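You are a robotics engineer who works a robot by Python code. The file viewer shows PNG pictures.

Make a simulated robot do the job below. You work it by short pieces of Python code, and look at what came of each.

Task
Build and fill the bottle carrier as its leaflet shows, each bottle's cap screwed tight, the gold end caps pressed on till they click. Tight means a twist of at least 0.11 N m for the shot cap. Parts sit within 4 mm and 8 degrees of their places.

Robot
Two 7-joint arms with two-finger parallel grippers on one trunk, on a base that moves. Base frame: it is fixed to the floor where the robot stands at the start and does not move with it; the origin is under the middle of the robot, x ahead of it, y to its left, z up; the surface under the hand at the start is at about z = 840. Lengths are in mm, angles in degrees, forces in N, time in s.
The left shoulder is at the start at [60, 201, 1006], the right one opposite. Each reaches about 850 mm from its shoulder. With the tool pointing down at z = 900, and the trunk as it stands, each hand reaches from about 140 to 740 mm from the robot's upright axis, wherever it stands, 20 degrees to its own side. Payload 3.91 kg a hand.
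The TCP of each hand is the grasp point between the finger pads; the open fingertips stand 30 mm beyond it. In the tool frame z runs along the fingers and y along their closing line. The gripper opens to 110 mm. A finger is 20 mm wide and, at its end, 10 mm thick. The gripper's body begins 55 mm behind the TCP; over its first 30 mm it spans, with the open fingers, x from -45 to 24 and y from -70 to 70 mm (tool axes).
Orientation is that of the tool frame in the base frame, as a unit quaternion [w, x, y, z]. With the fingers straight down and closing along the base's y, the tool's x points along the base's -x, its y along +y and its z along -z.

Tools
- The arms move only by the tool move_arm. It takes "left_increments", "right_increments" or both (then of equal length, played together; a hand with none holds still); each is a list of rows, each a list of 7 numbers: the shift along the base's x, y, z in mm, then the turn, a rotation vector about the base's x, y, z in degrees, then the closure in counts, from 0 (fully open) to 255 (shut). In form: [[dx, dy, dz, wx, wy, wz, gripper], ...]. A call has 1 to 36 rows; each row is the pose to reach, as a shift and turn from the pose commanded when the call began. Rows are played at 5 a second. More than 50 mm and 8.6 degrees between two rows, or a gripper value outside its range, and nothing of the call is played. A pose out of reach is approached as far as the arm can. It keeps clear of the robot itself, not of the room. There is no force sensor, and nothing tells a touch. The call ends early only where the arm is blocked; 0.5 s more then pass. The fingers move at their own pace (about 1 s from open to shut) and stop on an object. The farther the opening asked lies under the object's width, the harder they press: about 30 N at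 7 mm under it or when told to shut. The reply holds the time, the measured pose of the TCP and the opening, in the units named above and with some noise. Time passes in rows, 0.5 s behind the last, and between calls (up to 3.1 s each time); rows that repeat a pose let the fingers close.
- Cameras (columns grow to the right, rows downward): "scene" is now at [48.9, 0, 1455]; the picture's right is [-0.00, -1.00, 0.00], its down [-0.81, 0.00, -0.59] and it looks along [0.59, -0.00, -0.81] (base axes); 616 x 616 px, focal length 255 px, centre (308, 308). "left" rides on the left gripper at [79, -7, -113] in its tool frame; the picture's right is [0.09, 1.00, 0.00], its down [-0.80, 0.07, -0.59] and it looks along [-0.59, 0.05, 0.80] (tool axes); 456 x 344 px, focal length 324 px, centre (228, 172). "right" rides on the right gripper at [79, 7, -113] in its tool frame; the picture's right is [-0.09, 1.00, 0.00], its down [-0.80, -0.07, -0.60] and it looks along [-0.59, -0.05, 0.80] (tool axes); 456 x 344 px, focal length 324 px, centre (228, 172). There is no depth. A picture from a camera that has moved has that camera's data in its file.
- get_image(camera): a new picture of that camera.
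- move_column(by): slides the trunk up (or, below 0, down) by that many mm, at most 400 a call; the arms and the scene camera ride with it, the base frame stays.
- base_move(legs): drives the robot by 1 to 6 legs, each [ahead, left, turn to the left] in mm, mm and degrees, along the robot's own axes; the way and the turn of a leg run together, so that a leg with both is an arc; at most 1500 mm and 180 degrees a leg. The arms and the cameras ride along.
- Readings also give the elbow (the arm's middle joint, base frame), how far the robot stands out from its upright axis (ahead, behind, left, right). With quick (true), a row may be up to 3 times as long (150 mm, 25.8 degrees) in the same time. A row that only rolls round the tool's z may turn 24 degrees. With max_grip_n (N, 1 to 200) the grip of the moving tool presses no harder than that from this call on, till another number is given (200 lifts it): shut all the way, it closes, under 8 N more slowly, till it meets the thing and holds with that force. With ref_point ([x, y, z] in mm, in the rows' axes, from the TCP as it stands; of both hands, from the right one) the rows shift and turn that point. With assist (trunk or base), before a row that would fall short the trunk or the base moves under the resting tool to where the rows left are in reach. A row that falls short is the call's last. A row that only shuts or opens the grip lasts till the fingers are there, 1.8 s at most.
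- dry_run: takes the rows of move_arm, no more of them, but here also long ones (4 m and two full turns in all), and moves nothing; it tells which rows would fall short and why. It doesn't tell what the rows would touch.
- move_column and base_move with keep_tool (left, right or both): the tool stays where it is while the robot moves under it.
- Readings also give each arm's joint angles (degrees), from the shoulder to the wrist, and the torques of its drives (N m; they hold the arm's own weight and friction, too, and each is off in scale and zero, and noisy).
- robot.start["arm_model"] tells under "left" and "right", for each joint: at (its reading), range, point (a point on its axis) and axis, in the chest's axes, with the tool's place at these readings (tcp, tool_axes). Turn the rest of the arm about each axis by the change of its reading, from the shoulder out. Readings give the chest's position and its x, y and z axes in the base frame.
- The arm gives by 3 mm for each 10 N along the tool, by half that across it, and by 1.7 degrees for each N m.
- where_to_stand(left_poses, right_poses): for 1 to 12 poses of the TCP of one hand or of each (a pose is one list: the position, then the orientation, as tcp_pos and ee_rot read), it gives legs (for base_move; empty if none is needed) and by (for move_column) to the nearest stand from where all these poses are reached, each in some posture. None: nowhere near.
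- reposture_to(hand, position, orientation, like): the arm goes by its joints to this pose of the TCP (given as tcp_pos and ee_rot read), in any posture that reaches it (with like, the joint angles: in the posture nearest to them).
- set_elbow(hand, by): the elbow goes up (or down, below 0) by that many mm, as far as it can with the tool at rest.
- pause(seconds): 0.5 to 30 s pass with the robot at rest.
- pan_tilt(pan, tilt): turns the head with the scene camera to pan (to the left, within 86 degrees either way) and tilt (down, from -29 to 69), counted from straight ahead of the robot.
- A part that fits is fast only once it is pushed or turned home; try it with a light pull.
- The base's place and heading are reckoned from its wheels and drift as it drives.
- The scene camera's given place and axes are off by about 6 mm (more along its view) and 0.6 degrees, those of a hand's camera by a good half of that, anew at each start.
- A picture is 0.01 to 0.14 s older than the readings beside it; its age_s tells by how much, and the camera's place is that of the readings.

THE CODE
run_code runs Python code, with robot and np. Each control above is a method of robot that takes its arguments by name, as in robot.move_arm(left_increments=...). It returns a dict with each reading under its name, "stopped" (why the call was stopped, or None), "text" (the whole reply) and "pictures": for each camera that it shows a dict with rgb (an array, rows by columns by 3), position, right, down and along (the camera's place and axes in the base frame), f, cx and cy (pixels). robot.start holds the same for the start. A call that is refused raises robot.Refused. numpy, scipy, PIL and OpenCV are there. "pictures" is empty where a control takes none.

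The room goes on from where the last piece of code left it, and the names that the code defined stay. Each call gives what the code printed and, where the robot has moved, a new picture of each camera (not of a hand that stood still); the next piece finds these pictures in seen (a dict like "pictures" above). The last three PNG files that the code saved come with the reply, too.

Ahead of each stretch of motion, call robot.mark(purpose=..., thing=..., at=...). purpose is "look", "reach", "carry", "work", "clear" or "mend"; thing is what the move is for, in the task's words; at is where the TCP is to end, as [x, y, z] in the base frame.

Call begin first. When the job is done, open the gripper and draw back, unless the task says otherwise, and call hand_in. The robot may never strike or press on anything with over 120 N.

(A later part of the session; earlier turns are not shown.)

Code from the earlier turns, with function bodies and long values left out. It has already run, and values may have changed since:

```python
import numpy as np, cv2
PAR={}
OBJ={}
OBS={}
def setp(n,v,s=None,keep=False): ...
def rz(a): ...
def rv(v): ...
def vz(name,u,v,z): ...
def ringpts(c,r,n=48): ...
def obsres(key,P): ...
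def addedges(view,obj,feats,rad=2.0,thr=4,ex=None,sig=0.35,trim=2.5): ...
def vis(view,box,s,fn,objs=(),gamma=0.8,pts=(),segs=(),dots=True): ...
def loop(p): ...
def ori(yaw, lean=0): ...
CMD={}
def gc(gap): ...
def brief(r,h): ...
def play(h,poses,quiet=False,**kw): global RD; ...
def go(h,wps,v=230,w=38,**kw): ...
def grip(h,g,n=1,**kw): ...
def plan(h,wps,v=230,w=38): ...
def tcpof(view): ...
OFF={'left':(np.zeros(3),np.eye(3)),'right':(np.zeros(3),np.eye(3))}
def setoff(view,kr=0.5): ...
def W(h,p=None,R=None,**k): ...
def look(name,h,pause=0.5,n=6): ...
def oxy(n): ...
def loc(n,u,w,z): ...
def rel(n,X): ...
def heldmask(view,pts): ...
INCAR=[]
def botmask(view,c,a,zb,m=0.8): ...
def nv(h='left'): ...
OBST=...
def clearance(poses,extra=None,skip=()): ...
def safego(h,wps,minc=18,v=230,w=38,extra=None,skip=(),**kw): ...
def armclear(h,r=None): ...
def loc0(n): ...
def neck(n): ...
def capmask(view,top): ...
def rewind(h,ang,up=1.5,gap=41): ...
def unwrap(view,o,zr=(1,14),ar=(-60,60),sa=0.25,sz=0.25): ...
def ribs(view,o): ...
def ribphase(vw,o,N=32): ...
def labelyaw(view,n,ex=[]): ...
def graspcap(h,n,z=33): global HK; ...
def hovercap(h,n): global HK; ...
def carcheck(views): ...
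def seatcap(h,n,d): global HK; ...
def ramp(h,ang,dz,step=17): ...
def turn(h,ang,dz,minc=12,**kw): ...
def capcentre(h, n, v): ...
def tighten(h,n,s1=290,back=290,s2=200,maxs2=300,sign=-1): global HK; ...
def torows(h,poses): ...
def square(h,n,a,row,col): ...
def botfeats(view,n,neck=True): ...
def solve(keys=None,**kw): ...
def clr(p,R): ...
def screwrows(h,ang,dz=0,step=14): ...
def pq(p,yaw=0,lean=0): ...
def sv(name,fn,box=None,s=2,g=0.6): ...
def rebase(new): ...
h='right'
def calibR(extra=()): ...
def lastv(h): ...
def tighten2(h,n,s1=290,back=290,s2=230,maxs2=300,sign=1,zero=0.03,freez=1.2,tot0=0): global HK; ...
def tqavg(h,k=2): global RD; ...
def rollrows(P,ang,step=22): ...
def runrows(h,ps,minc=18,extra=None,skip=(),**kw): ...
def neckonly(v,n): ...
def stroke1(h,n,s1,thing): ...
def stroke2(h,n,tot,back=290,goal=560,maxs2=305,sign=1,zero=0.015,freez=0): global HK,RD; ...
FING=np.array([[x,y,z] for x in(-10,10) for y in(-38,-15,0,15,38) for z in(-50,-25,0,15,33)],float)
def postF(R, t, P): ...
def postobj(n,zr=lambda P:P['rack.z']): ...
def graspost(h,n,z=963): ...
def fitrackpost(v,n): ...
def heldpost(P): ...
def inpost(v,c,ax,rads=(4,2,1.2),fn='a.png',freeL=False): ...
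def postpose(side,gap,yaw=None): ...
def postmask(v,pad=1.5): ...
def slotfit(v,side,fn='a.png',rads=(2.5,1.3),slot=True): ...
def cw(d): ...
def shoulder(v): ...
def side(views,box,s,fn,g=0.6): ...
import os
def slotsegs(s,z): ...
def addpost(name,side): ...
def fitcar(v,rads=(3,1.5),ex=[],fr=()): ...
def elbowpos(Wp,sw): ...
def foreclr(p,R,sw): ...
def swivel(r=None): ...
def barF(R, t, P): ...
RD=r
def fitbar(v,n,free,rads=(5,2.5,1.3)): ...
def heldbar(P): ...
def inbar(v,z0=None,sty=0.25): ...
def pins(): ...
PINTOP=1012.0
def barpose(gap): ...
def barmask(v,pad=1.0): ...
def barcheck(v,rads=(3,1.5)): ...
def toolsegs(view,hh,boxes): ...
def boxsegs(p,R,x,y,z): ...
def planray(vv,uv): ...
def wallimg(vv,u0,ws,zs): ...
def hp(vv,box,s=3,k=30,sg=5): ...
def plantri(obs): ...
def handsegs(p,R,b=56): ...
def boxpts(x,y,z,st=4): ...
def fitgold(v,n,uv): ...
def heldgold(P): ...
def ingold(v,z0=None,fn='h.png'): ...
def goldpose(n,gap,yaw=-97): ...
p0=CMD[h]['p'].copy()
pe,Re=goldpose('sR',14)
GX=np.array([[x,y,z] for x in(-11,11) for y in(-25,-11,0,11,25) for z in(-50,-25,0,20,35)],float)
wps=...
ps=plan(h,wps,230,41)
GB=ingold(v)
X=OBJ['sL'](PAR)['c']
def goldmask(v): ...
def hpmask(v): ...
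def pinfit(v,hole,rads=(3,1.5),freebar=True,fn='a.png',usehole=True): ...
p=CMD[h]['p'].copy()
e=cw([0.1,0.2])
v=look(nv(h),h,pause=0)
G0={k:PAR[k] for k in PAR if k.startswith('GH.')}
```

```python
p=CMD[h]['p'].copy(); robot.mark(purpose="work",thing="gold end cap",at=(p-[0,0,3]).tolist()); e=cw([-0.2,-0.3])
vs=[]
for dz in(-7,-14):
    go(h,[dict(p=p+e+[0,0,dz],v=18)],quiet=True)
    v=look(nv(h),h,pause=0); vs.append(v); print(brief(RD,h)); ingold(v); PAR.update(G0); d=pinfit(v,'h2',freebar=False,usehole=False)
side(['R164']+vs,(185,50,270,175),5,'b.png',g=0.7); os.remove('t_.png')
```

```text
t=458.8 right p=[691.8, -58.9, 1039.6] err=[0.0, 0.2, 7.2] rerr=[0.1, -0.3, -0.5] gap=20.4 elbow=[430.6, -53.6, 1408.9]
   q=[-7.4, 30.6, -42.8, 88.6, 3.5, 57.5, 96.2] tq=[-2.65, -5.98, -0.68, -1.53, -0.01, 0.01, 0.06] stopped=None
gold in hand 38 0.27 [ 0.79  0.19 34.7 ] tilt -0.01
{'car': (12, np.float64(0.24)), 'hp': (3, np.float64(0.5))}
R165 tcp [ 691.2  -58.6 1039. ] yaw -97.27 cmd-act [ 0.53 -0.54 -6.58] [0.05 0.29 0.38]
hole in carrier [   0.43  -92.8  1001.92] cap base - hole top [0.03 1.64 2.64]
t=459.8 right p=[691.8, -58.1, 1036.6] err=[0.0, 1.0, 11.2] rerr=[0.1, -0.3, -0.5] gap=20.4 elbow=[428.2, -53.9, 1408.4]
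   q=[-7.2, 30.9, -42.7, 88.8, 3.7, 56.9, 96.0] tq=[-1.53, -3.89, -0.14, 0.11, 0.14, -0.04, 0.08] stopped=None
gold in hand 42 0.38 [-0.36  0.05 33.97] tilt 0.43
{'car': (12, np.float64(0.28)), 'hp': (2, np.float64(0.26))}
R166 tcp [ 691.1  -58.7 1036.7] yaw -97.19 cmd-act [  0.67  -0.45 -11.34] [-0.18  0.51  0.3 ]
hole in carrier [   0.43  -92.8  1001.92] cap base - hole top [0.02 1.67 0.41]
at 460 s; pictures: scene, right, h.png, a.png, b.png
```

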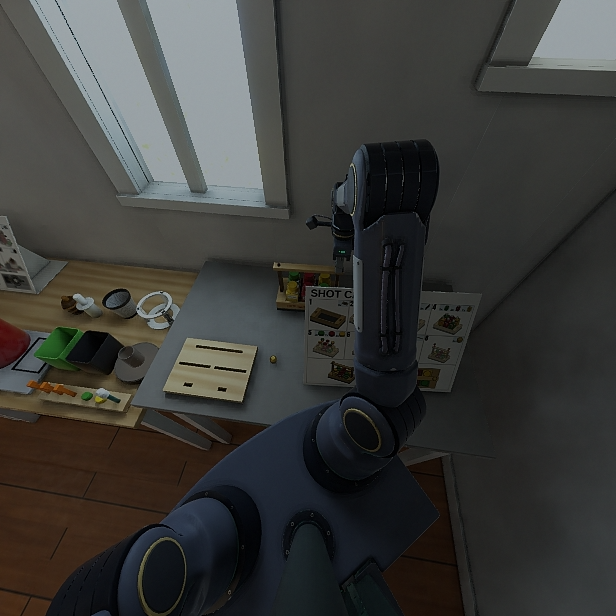

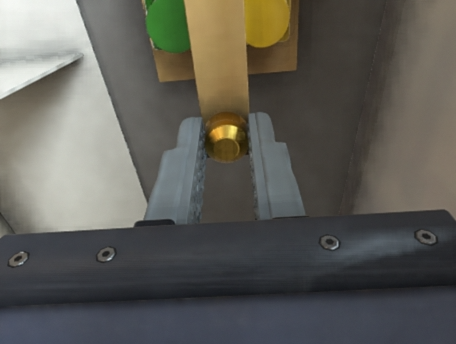

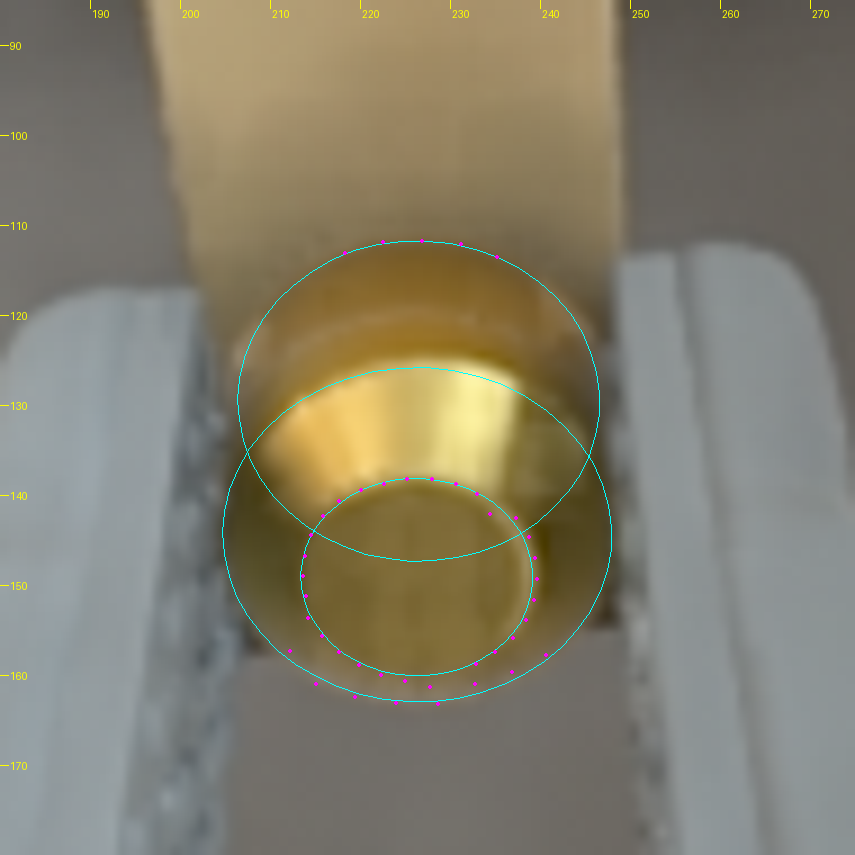

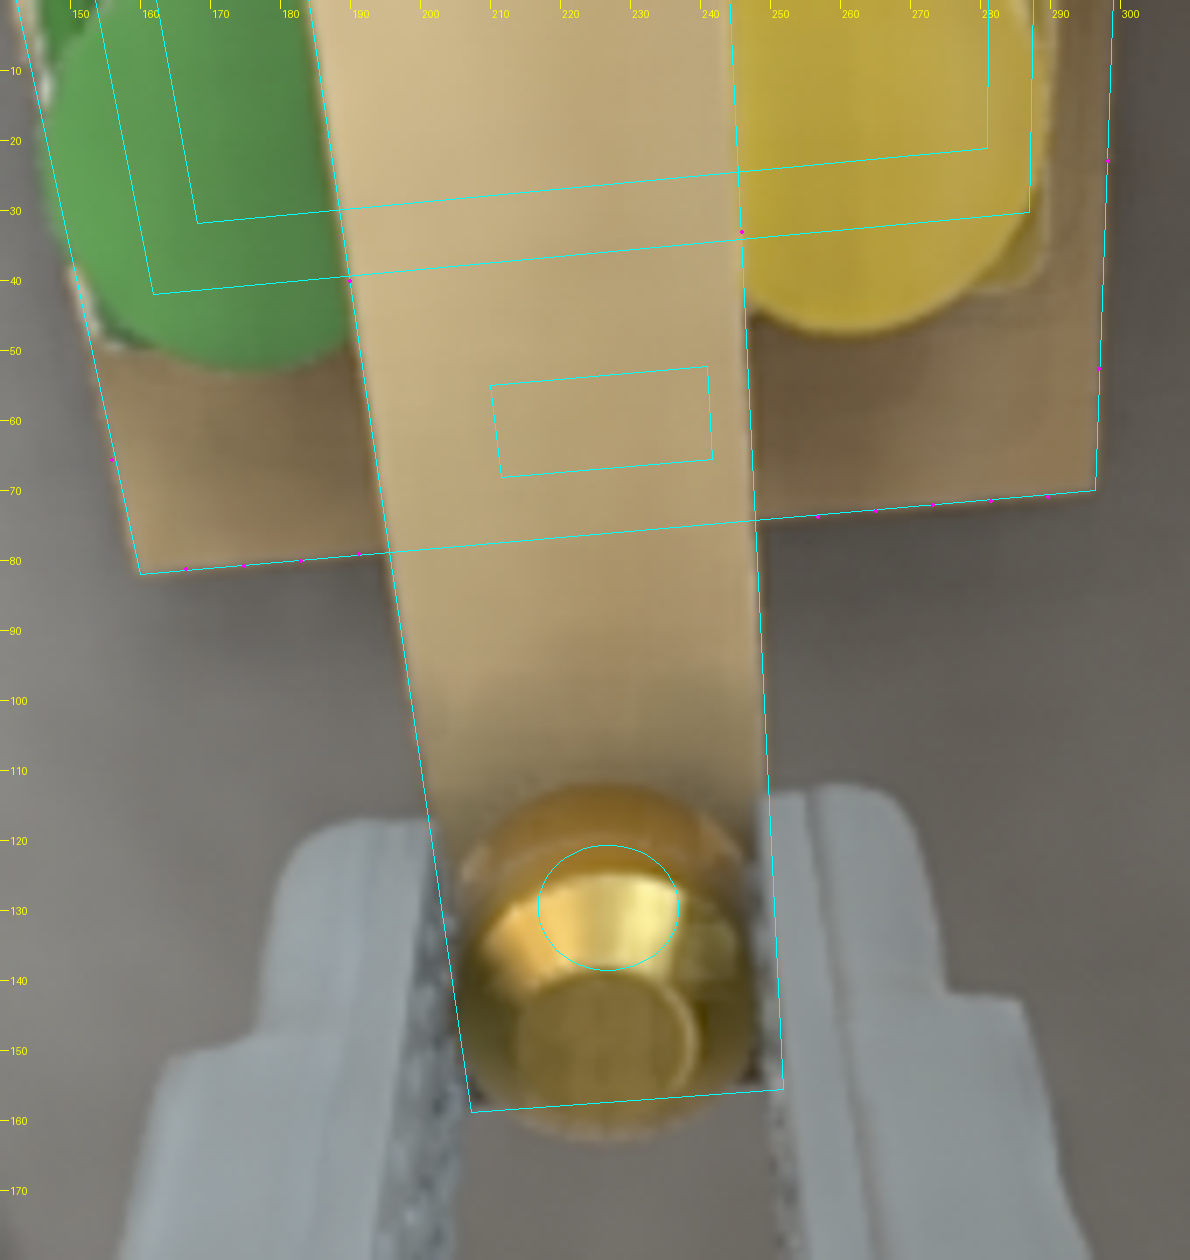

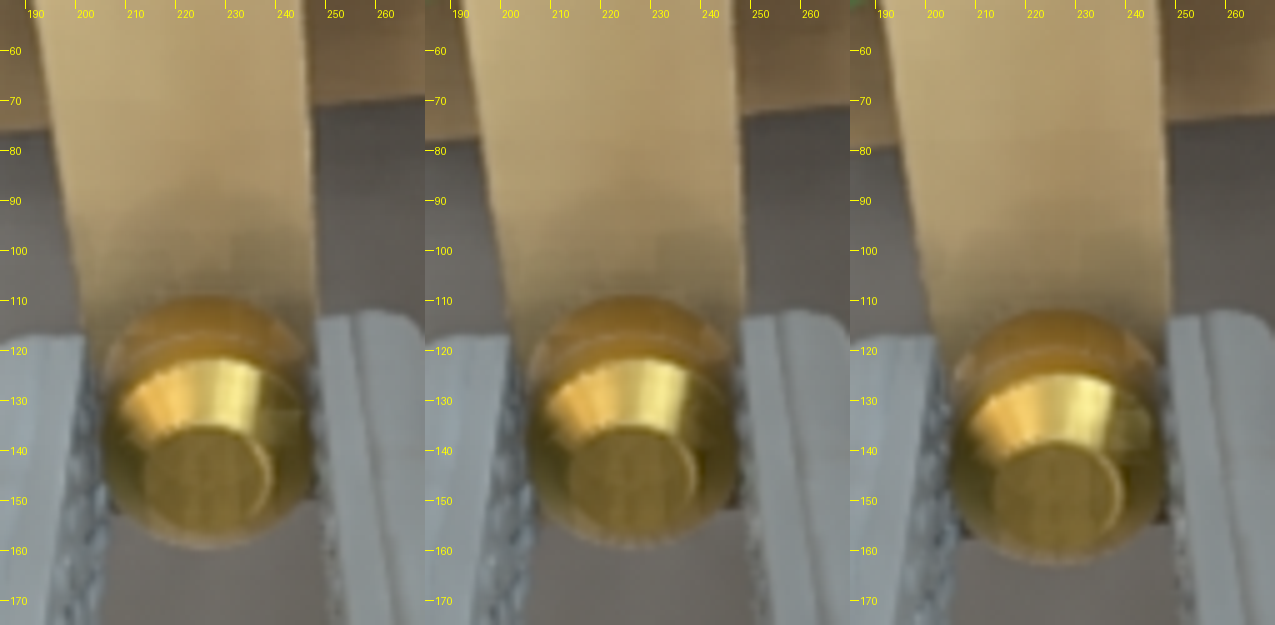

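```python
pp=CMD[h]['p'].copy()
go(h,[dict(p=[pp[0],pp[1],1035.5],v=30),dict(p=[pp[0],pp[1],1039.8],v=12)],quiet=True)
v=look(nv(h),h,pause=0); print(brief(RD,h)); ingold(v); PAR.update(G0); d=pinfit(v,'h2',freebar=False,usehole=False)
side(['R164','R166',v],(185,50,270,175),5,'b.png',g=0.7); os.remove('t_.png')
```

```text
t=460.9 right p=[691.1, -60.2, 1039.0] err=[-0.7, -1.1, -0.8] rerr=[0.2, -0.1, -0.3] gap=20.4 elbow=[426.0, -55.9, 1412.3]
   q=[-7.6, 30.3, -43.0, 88.6, 3.4, 58.0, 96.1] tq=[-3.87, -9.42, -0.96, -6.03, -0.09, 0.3, 0.01] stopped=None
gold in hand 43 0.39 [-0.6   0.11 34.47] tilt 0.35
{'car': (12, np.float64(0.2)), 'hp': (4, np.float64(0.42))}
R167 tcp [ 691.3  -60.4 1039.5] yaw -97.27 cmd-act [0.51 1.29 0.26] [-0.17 -0.01  0.38]
hole in carrier [   0.43  -92.8  1001.92] cap base - hole top [ 0.07 -0.07  3.22]
at 461 s; pictures: scene, right, h.png, a.png, b.png
```

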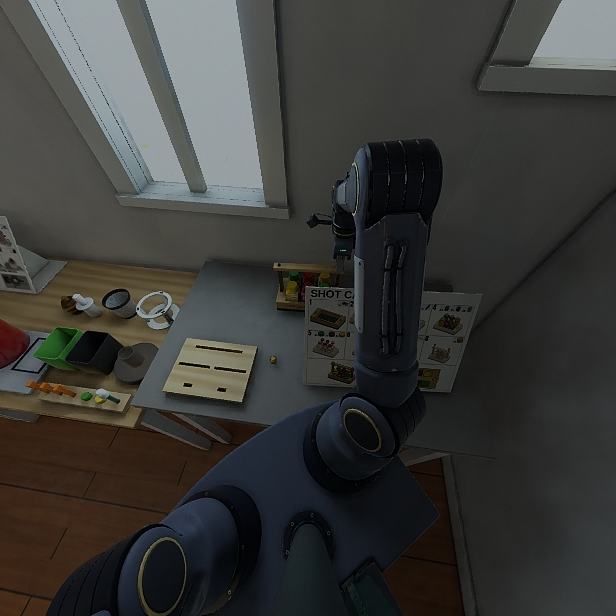

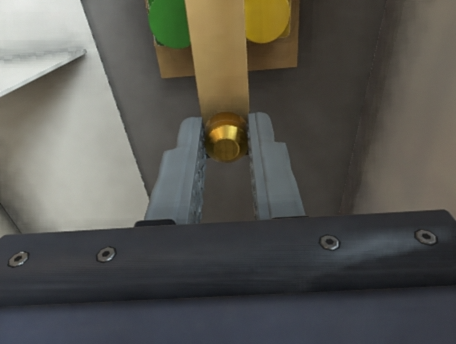

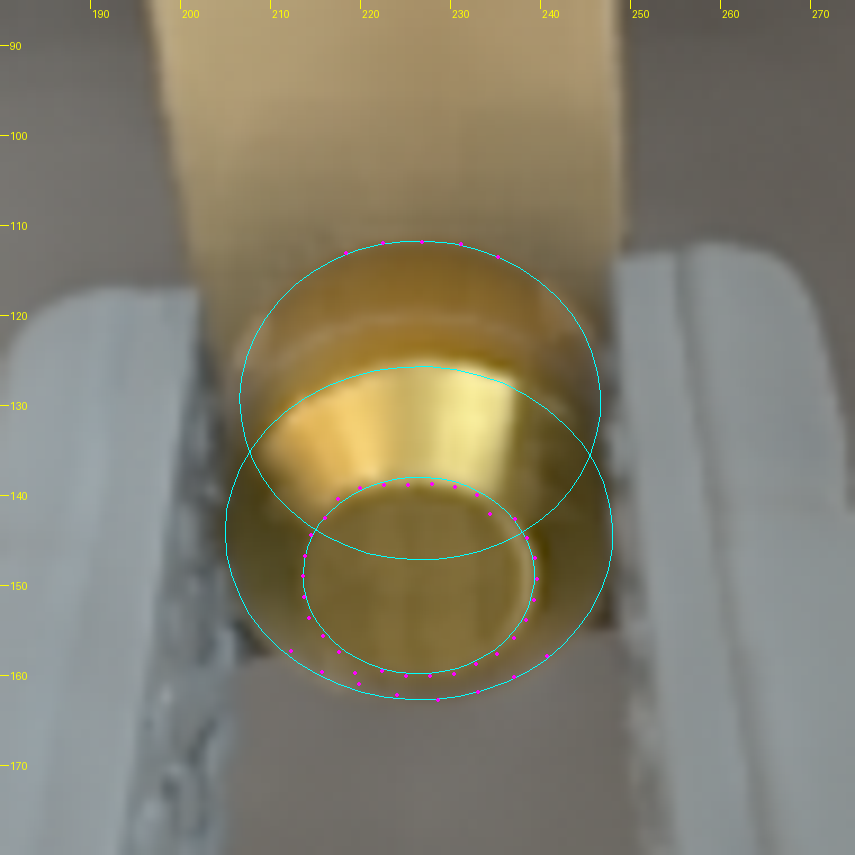

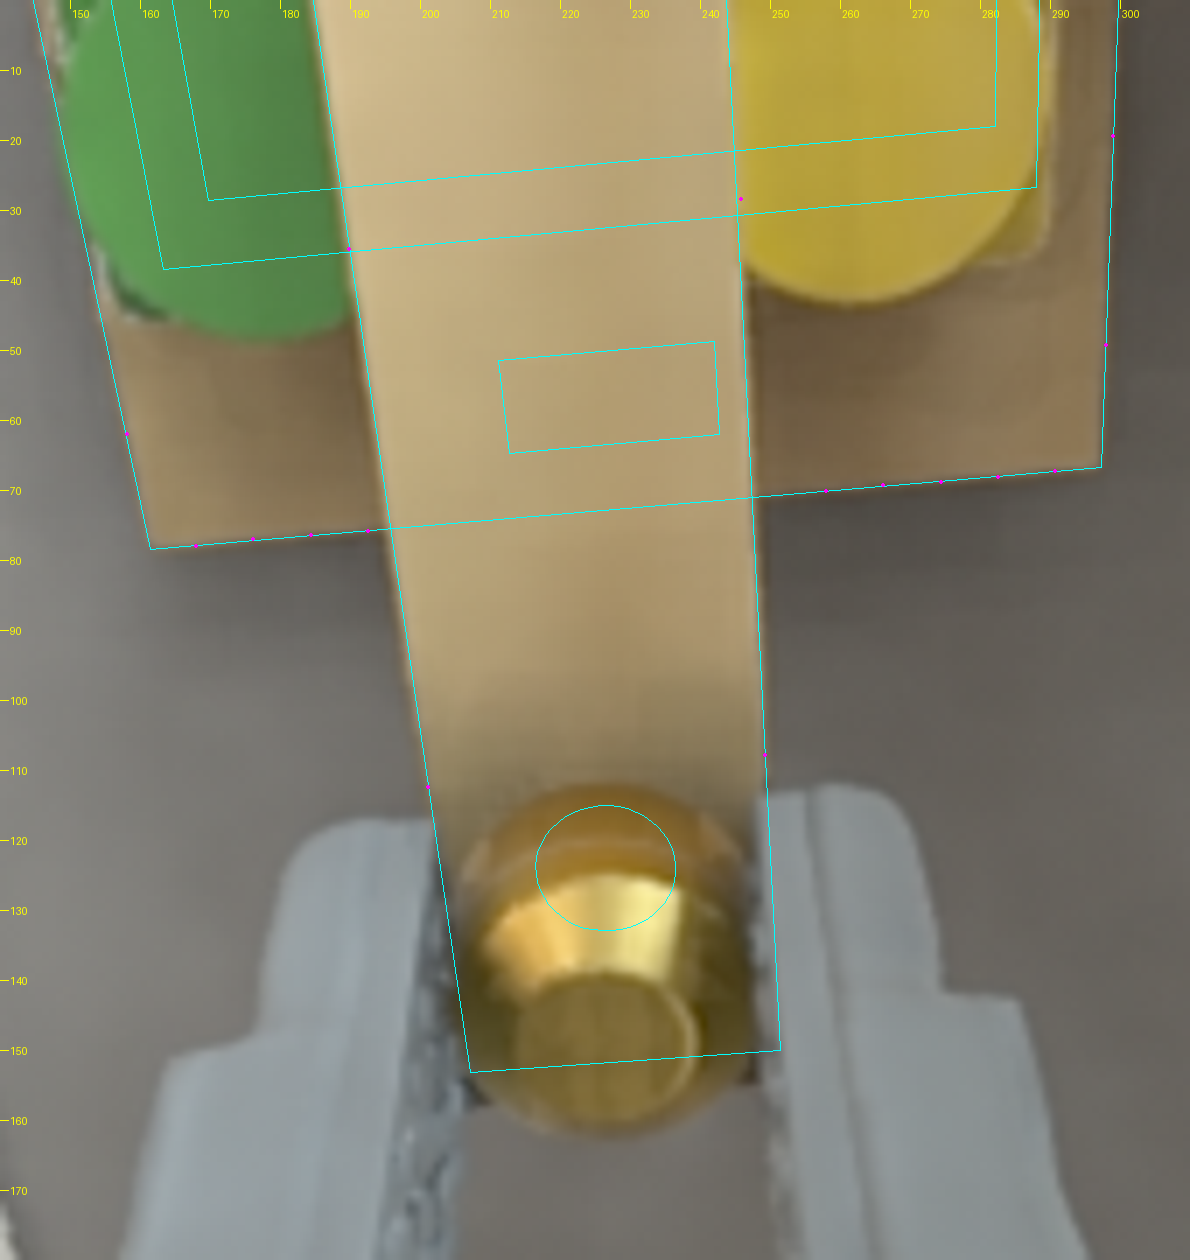

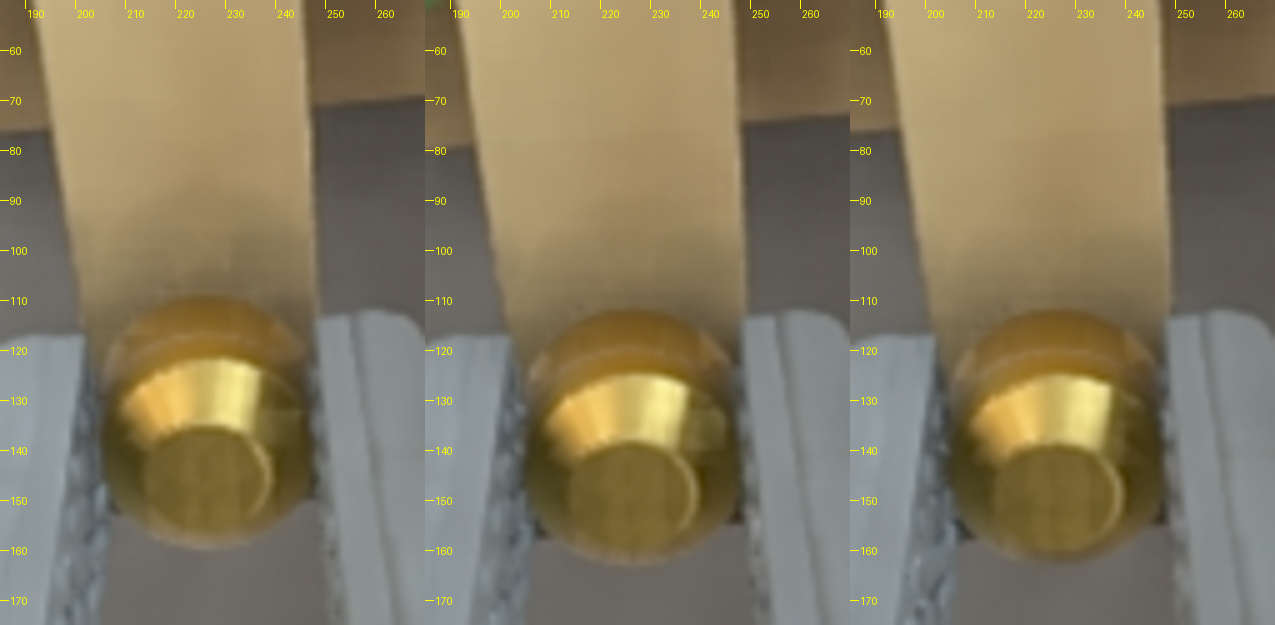

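```python
R_=CMD[h]['R']; pc=np.array([pp[0],pp[1],0])+cw([0,-0.5])
rows=[(pc+[0,0,1037],R_,255),(pc+[0,0,1035],R_,255),(pc+[0,0,1035],R_,gc(29)),(pc+[0,0,1046],R_,gc(29)),(pc+[0,0,1057],R_,gc(29))]
robot.mark(purpose="work",thing="gold end cap",at=(pc+[0,0,1052]).tolist())
r=play(h,rows,quiet=True); vb=look(nv(h),h,pause=0)
rows=[(pc+[0,0,1057],R_,255),(pc+[0,0,1053],R_,255),(pc+[0,0,1049],R_,255)]
r=play(h,rows); v1=look(nv(h),h,pause=0); GB0=GB.copy(); GB=np.array([0,0,48.05]); pinfit(v1,'h2',freebar=False,usehole=False)
side([vb,v1],(175,40,280,175),6,'b.png',g=0.7); os.remove('t_.png')
```

```text
t=464.2 right p=[691.4, -60.4, 1052.3] err=[-0.3, -0.8, 3.3] rerr=[0.0, -0.1, 0.1] gap=0.0 elbow=[421.0, -58.1, 1414.1]
   q=[-8.3, 29.4, -43.3, 87.8, 2.7, 59.7, 96.2] tq=[-3.45, -8.21, -0.44, -5.47, 0.09, 0.11, -0.04] stopped=None
{'car': (12, np.float64(0.15)), 'hp': (4, np.float64(0.25))}
R169 tcp [ 691.3  -60.3 1051.6] yaw -96.79 cmd-act [ 0.38  0.63 -2.62] [-0.03  0.11 -0.1 ]
hole in carrier [   0.43  -92.8  1001.92] cap base - hole top [-0.03 -1.03  1.65]
at 464 s; pictures: scene, right, a.png, b.png
```

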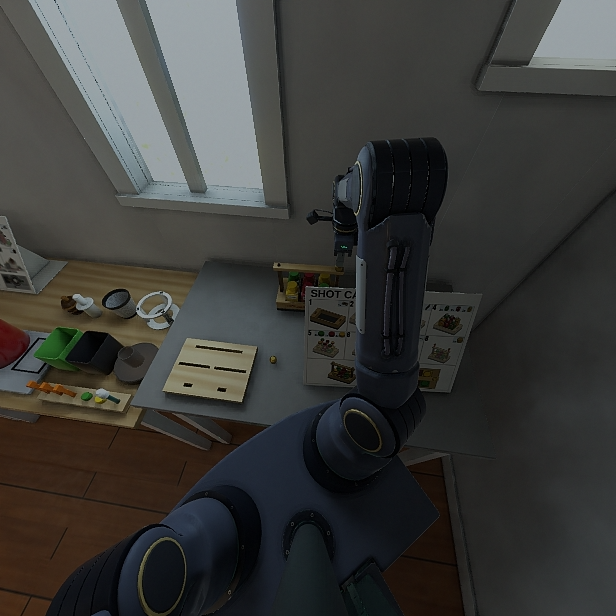

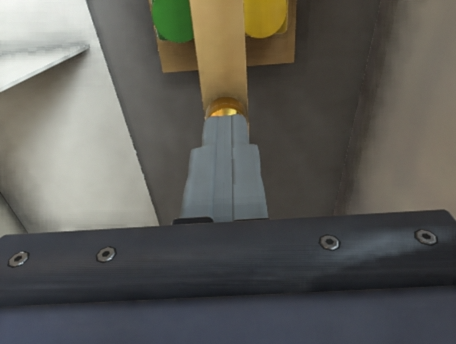

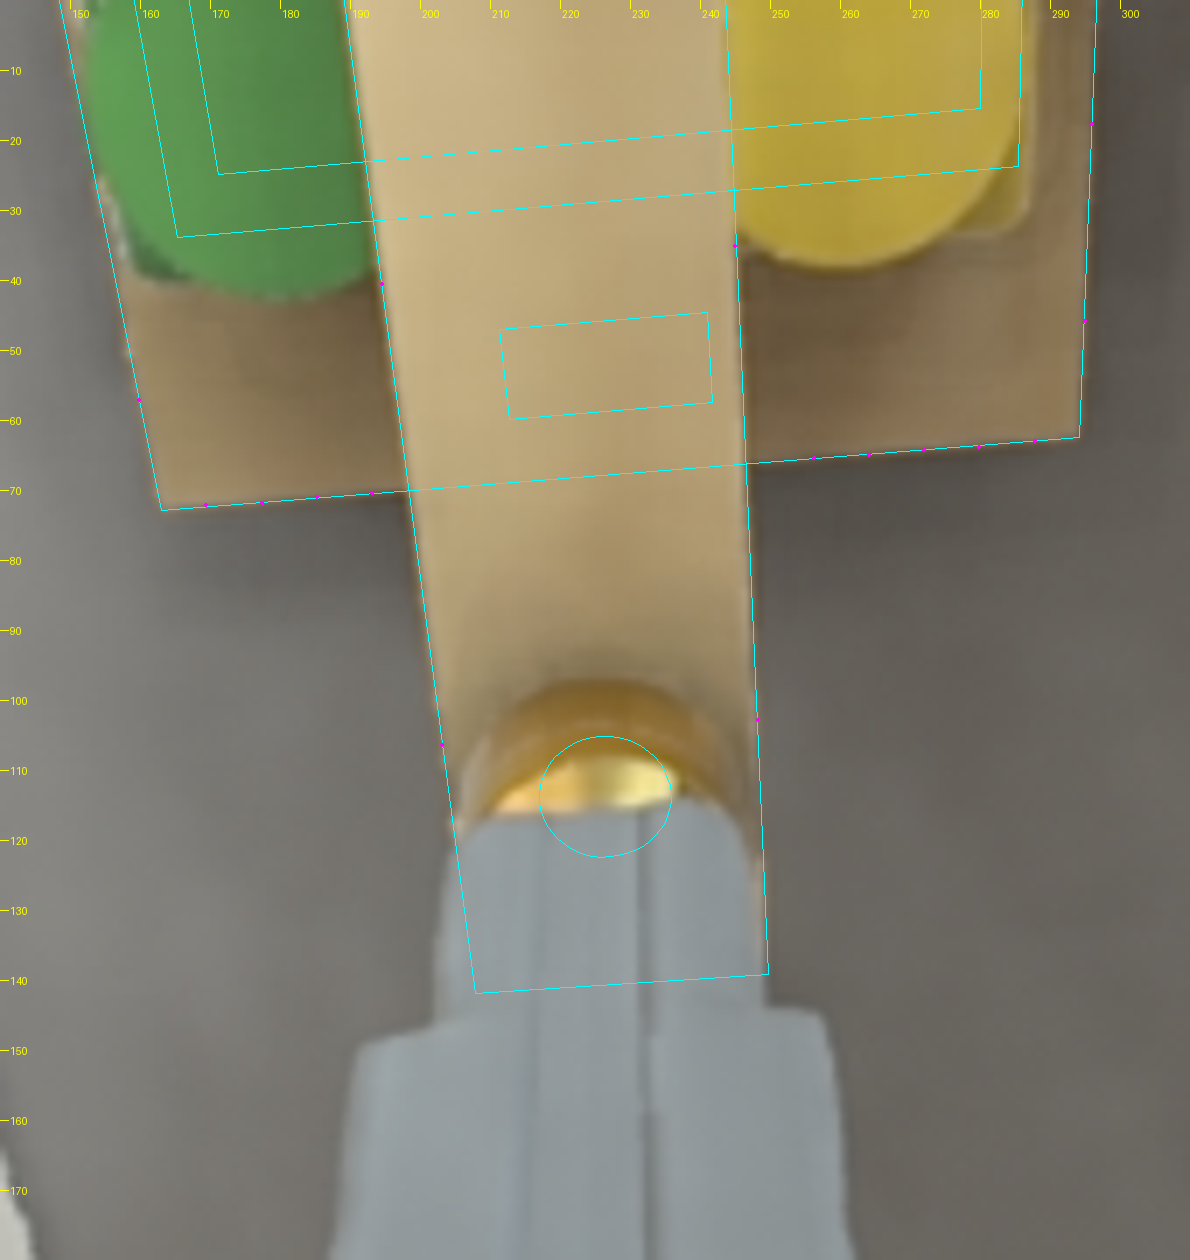

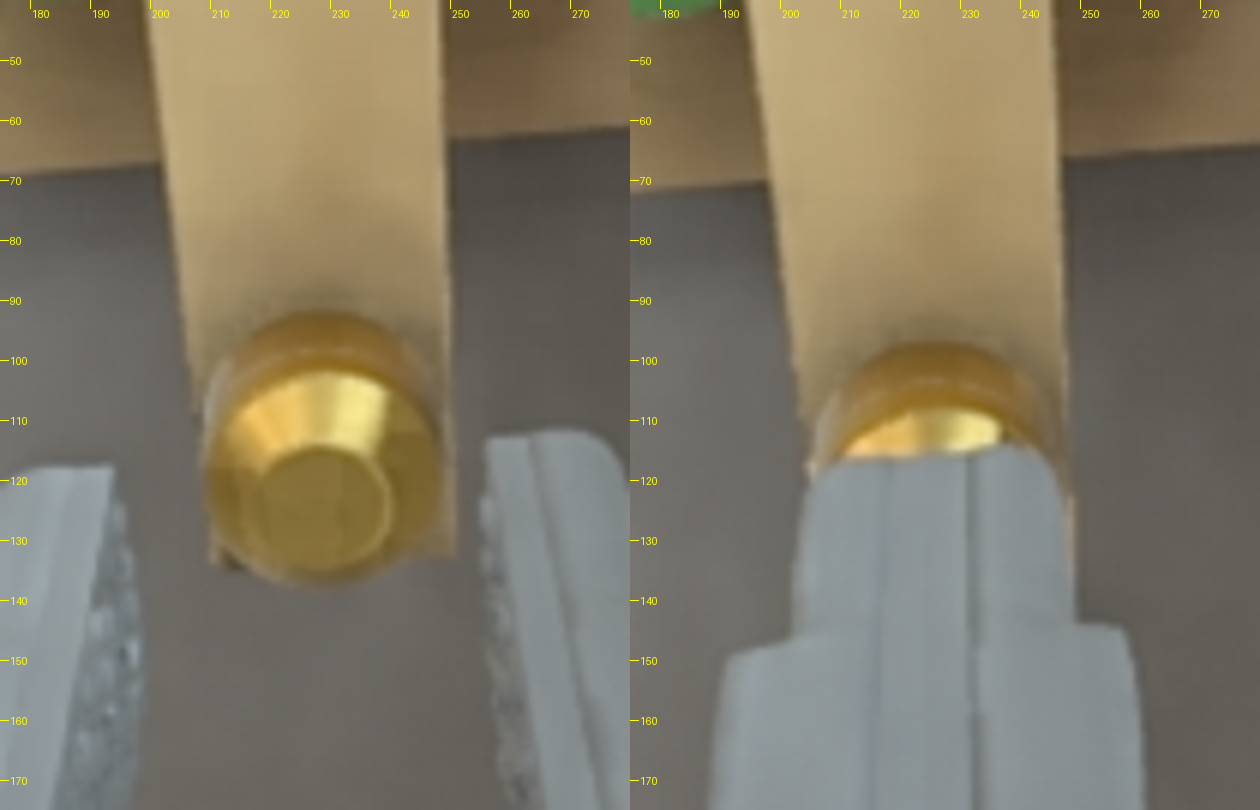

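```python
pc2=pc+cw([0,-0.3])
rows=[(pc2+[0,0,z],R_,255) for z in(1044,1039,1035,1031.5)]
r=play(h,rows); v2=look(nv(h),h,pause=0); pinfit(v2,'h2',freebar=False,usehole=False)
side([v1,v2],(175,40,280,175),6,'b.png',g=0.7); os.remove('t_.png')
```

```text
t=465.3 right p=[692.2, -59.3, 1051.4] err=[0.5, 0.6, 19.9] rerr=[0.3, -0.9, -0.0] gap=0.0 elbow=[426.1, -59.2, 1412.4]
   q=[-7.7, 29.7, -43.0, 87.7, 3.2, 58.7, 95.7] tq=[1.14, 2.69, -0.09, 6.43, -0.05, -0.2, 0.03] stopped=None
{'car': (12, np.float64(0.29)), 'hp': (4, np.float64(0.52))}
R170 tcp [ 691.3  -59.5 1051.6] yaw -96.73 cmd-act [  0.36  -0.44 -20.09] [-0.31  1.07 -0.16]
hole in carrier [   0.43  -92.8  1001.92] cap base - hole top [0.63 0.06 1.62]
at 465 s; pictures: scene, left, a.png, b.png
```

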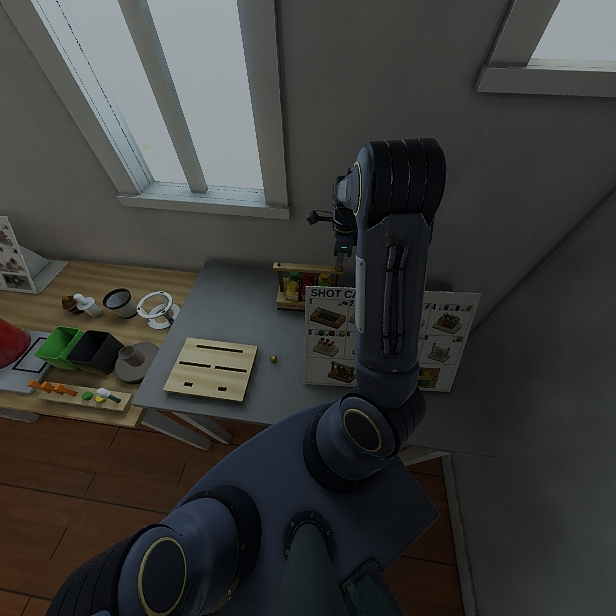

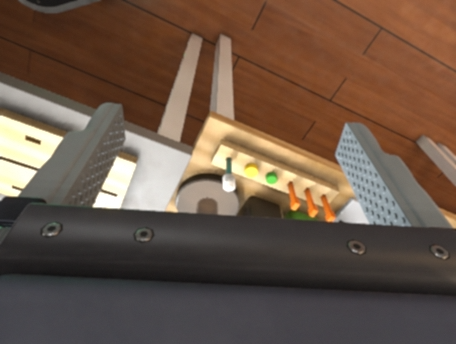

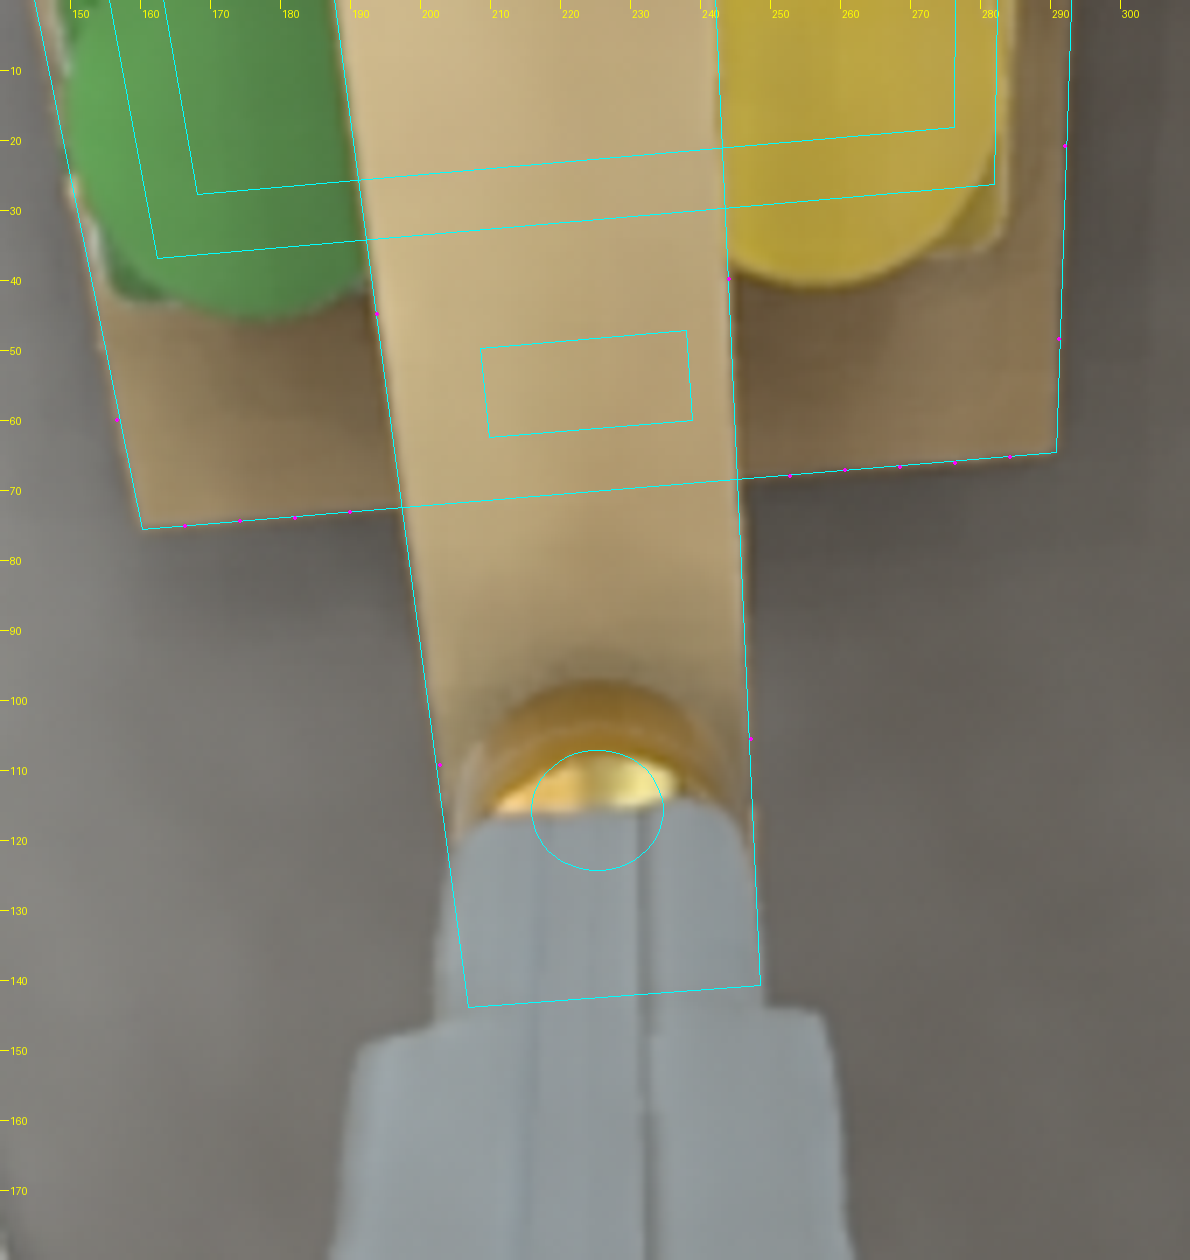

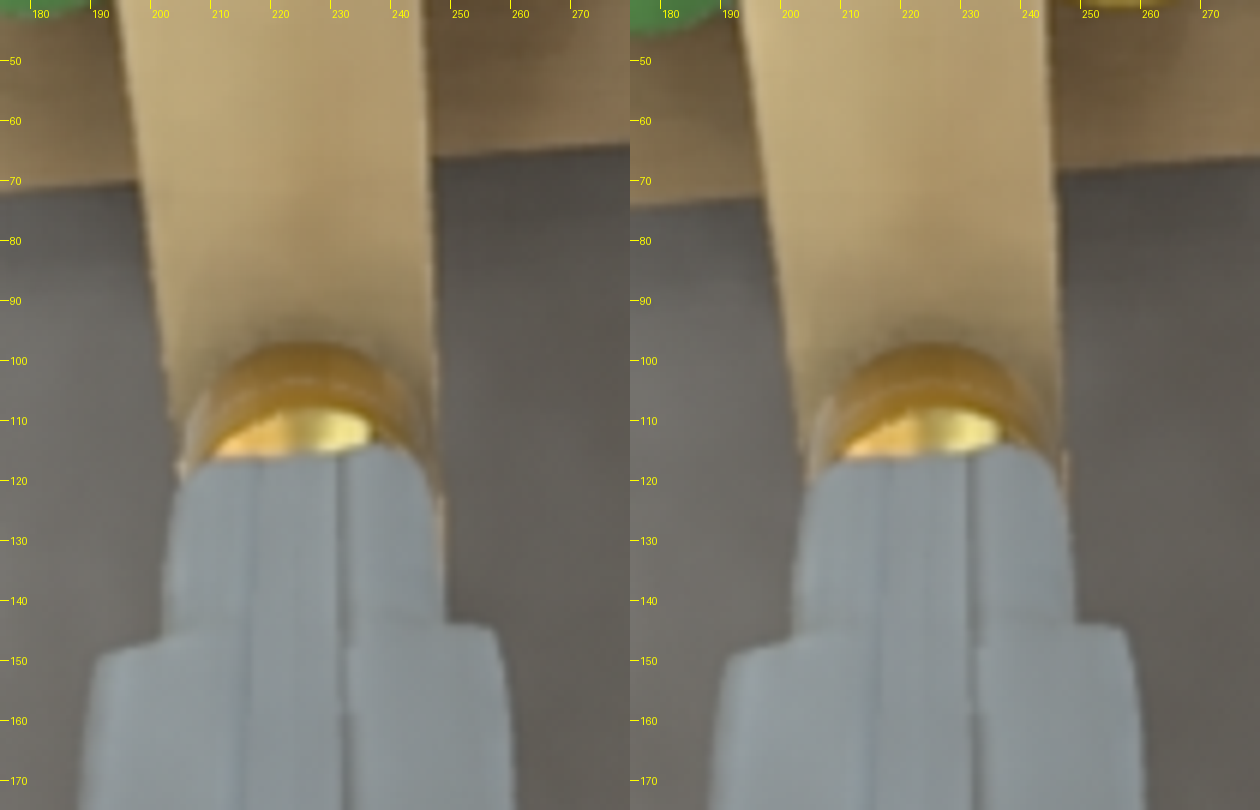

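```python
robot.mark(purpose="clear",thing="gold end cap",at=(pc+[0,0,1075]).tolist())
r=play(h,[(pc2+[0,0,z],R_,255) for z in(1042,1052,1064)],quiet=True); vchk=look(nv(h),h,pause=0)
OFF[h]=(np.array([0.3,0.5,-0.3]),rv(np.array([0.03,0,0.05])))
OBST['gR']=np.vstack([ringpts(np.r_[OBJ['sR'](PAR)['pc'][:2],z],11,12) for z in(1005,1014,1022)])
g1=loc0('g1'); robot.mark(purpose="reach",thing="gold end cap",at=(g1+[0,0,34.5]).tolist())
wps=[W(h,[690,-20,1080],ori(-97)),W(h,[640,120,1070],ori(-97),g=gc(40)),W(h,[520,172,1000],ori(-97)),W(h,g1+[3,3,95],ori(-97)),W(h,g1+[0,0,72],ori(-97),v=120)]
r=safego(h,wps,w=41,minc=9,extra=FING*[1,0.7,1]); armclear(h)
v=look(nv(h),h); vis(v,(150,40,300,160),7,'a.png',['g1','rack'],gamma=0.8); vis(vchk,(175,40,280,175),6,'b.png',gamma=0.7)
```

```text
clearance {'leaf': (50, 11), 'wall': (110, 0), 'sill': (127, 2), 'side': (627, 0), 'pR': (27, 0), 'pL': (52, 4), 'caps': (85, 5), 'bar': (34, 0), 'gR': (15, 0)}
t=470.4 right p=[468.8, 149.5, 911.6] err=[2.1, -1.6, 0.8] rerr=[-0.2, 0.0, 0.1] gap=40.0 elbow=[368.2, 77.9, 1408.8]
   q=[-40.0, 45.9, -33.0, 121.8, 9.5, 22.9, 132.3] tq=[-3.33, -8.96, -0.84, -2.35, 0.02, 0.1, 0.01] stopped=None
arm axis to leaflet: upper 263.0 fore 122.0
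at 471 s; pictures: scene, right, left, a.png, b.png
```

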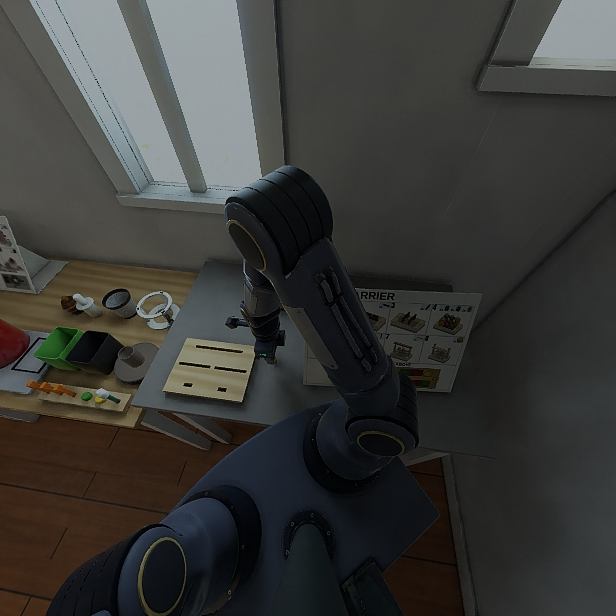

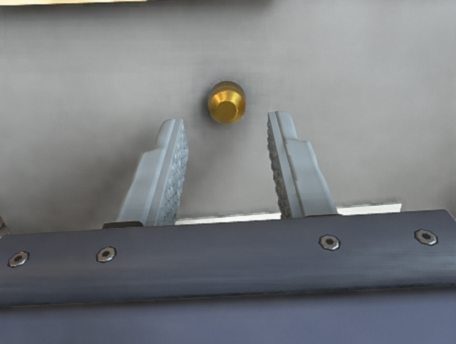

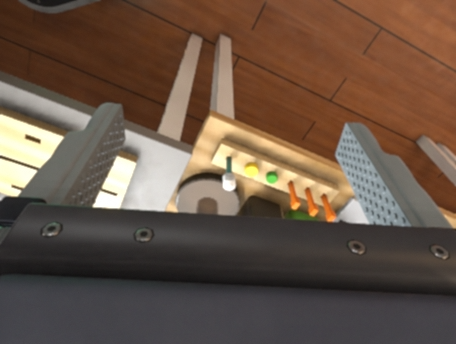

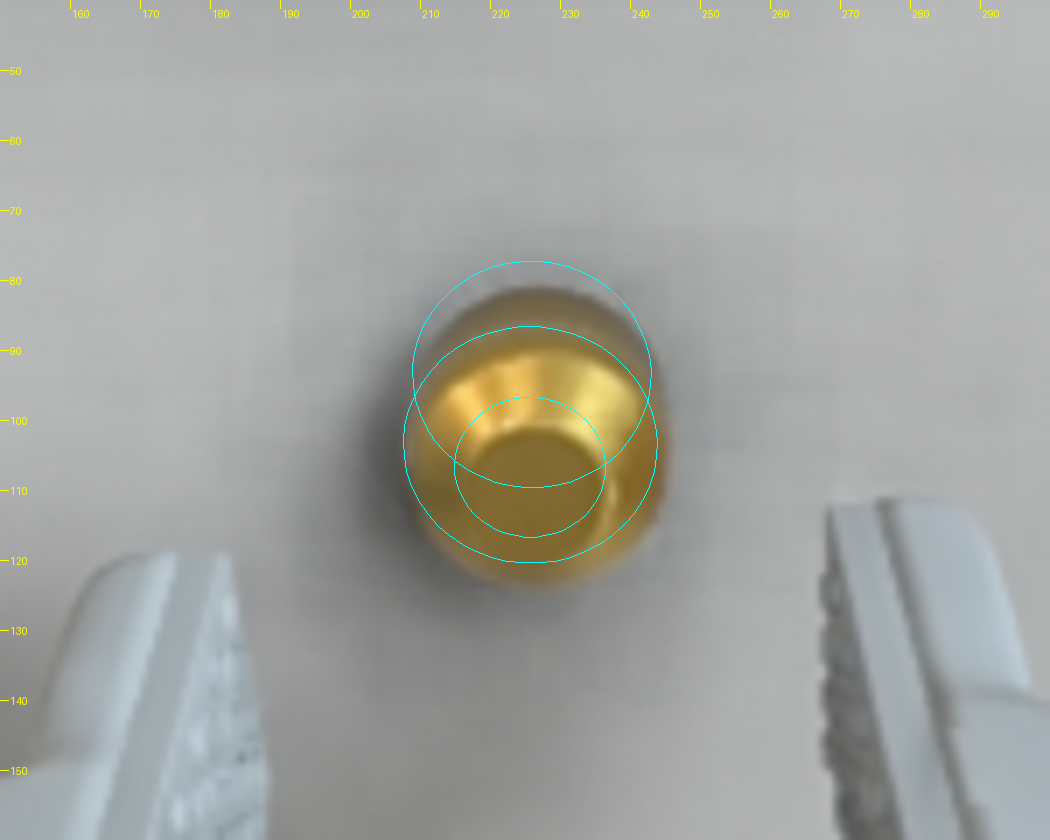

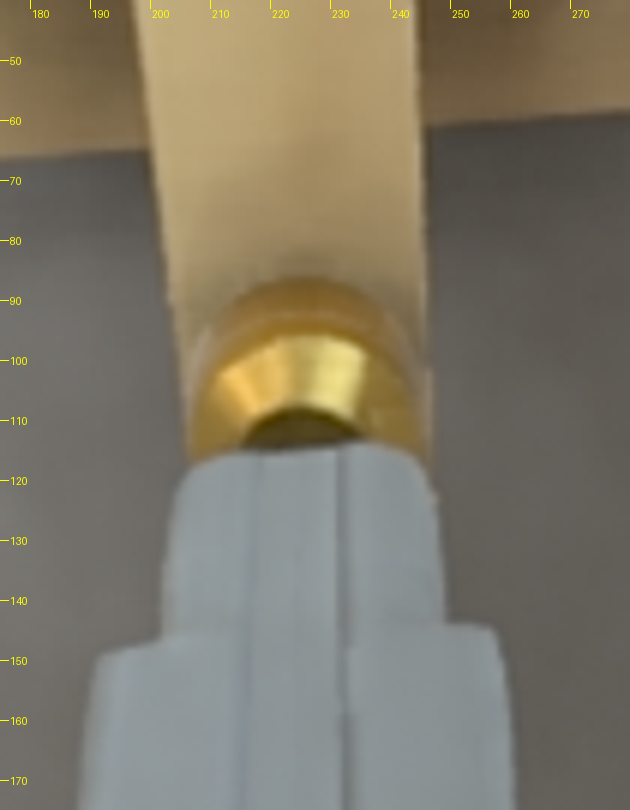

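```python
X=vz(v,226.7,110.6,PAR['tab.z']+PAR['gold.h']); PAR['g1.x'],PAR['g1.y']=X[:2]
fitgold(v,'g1',(226.7,110.6))
tg=loc0('g1')+[0,0,34.0]
r=go(h,[W(h,tg+[0,0,18],ori(-97),g=gc(33),v=70),W(h,tg,ori(-97),v=40)],quiet=True)
r=grip(h,255); v=look(nv(h),h,pause=0); zg=(r['right_tcp_pos'][2]+tcpof(v)[0][2])/2-PAR['tab.z']-0.4; print(zg)
GB=ingold(v,zg)
```

```text
50 0.41
R172 tcp [466.5 147.8 911.7] yaw -96.65 cmd-act [ 0.2   3.33 -0.93] [ 0.18 -0.08 -0.3 ]
cap base in tool [ 0.77  0.01 72.63] tcp in car [-247.96   85.45  911.73]
t=473.3 right p=[467.7, 152.1, 873.2] err=[1.0, 0.4, 1.0] rerr=[-0.3, 0.2, -0.3] gap=21.1 elbow=[394.7, 100.5, 1376.1]
   q=[-35.1, 52.4, -29.2, 120.7, 11.7, 16.8, 130.8] tq=[-3.75, -9.3, -1.02, -2.17, 0.0, -0.03, 0.01] stopped=None
33.3104414548636
gold in hand 43 0.2 [ 0.08 -0.02 33.12] tilt 0.24
at 473 s; pictures: scene, right, h.png
```

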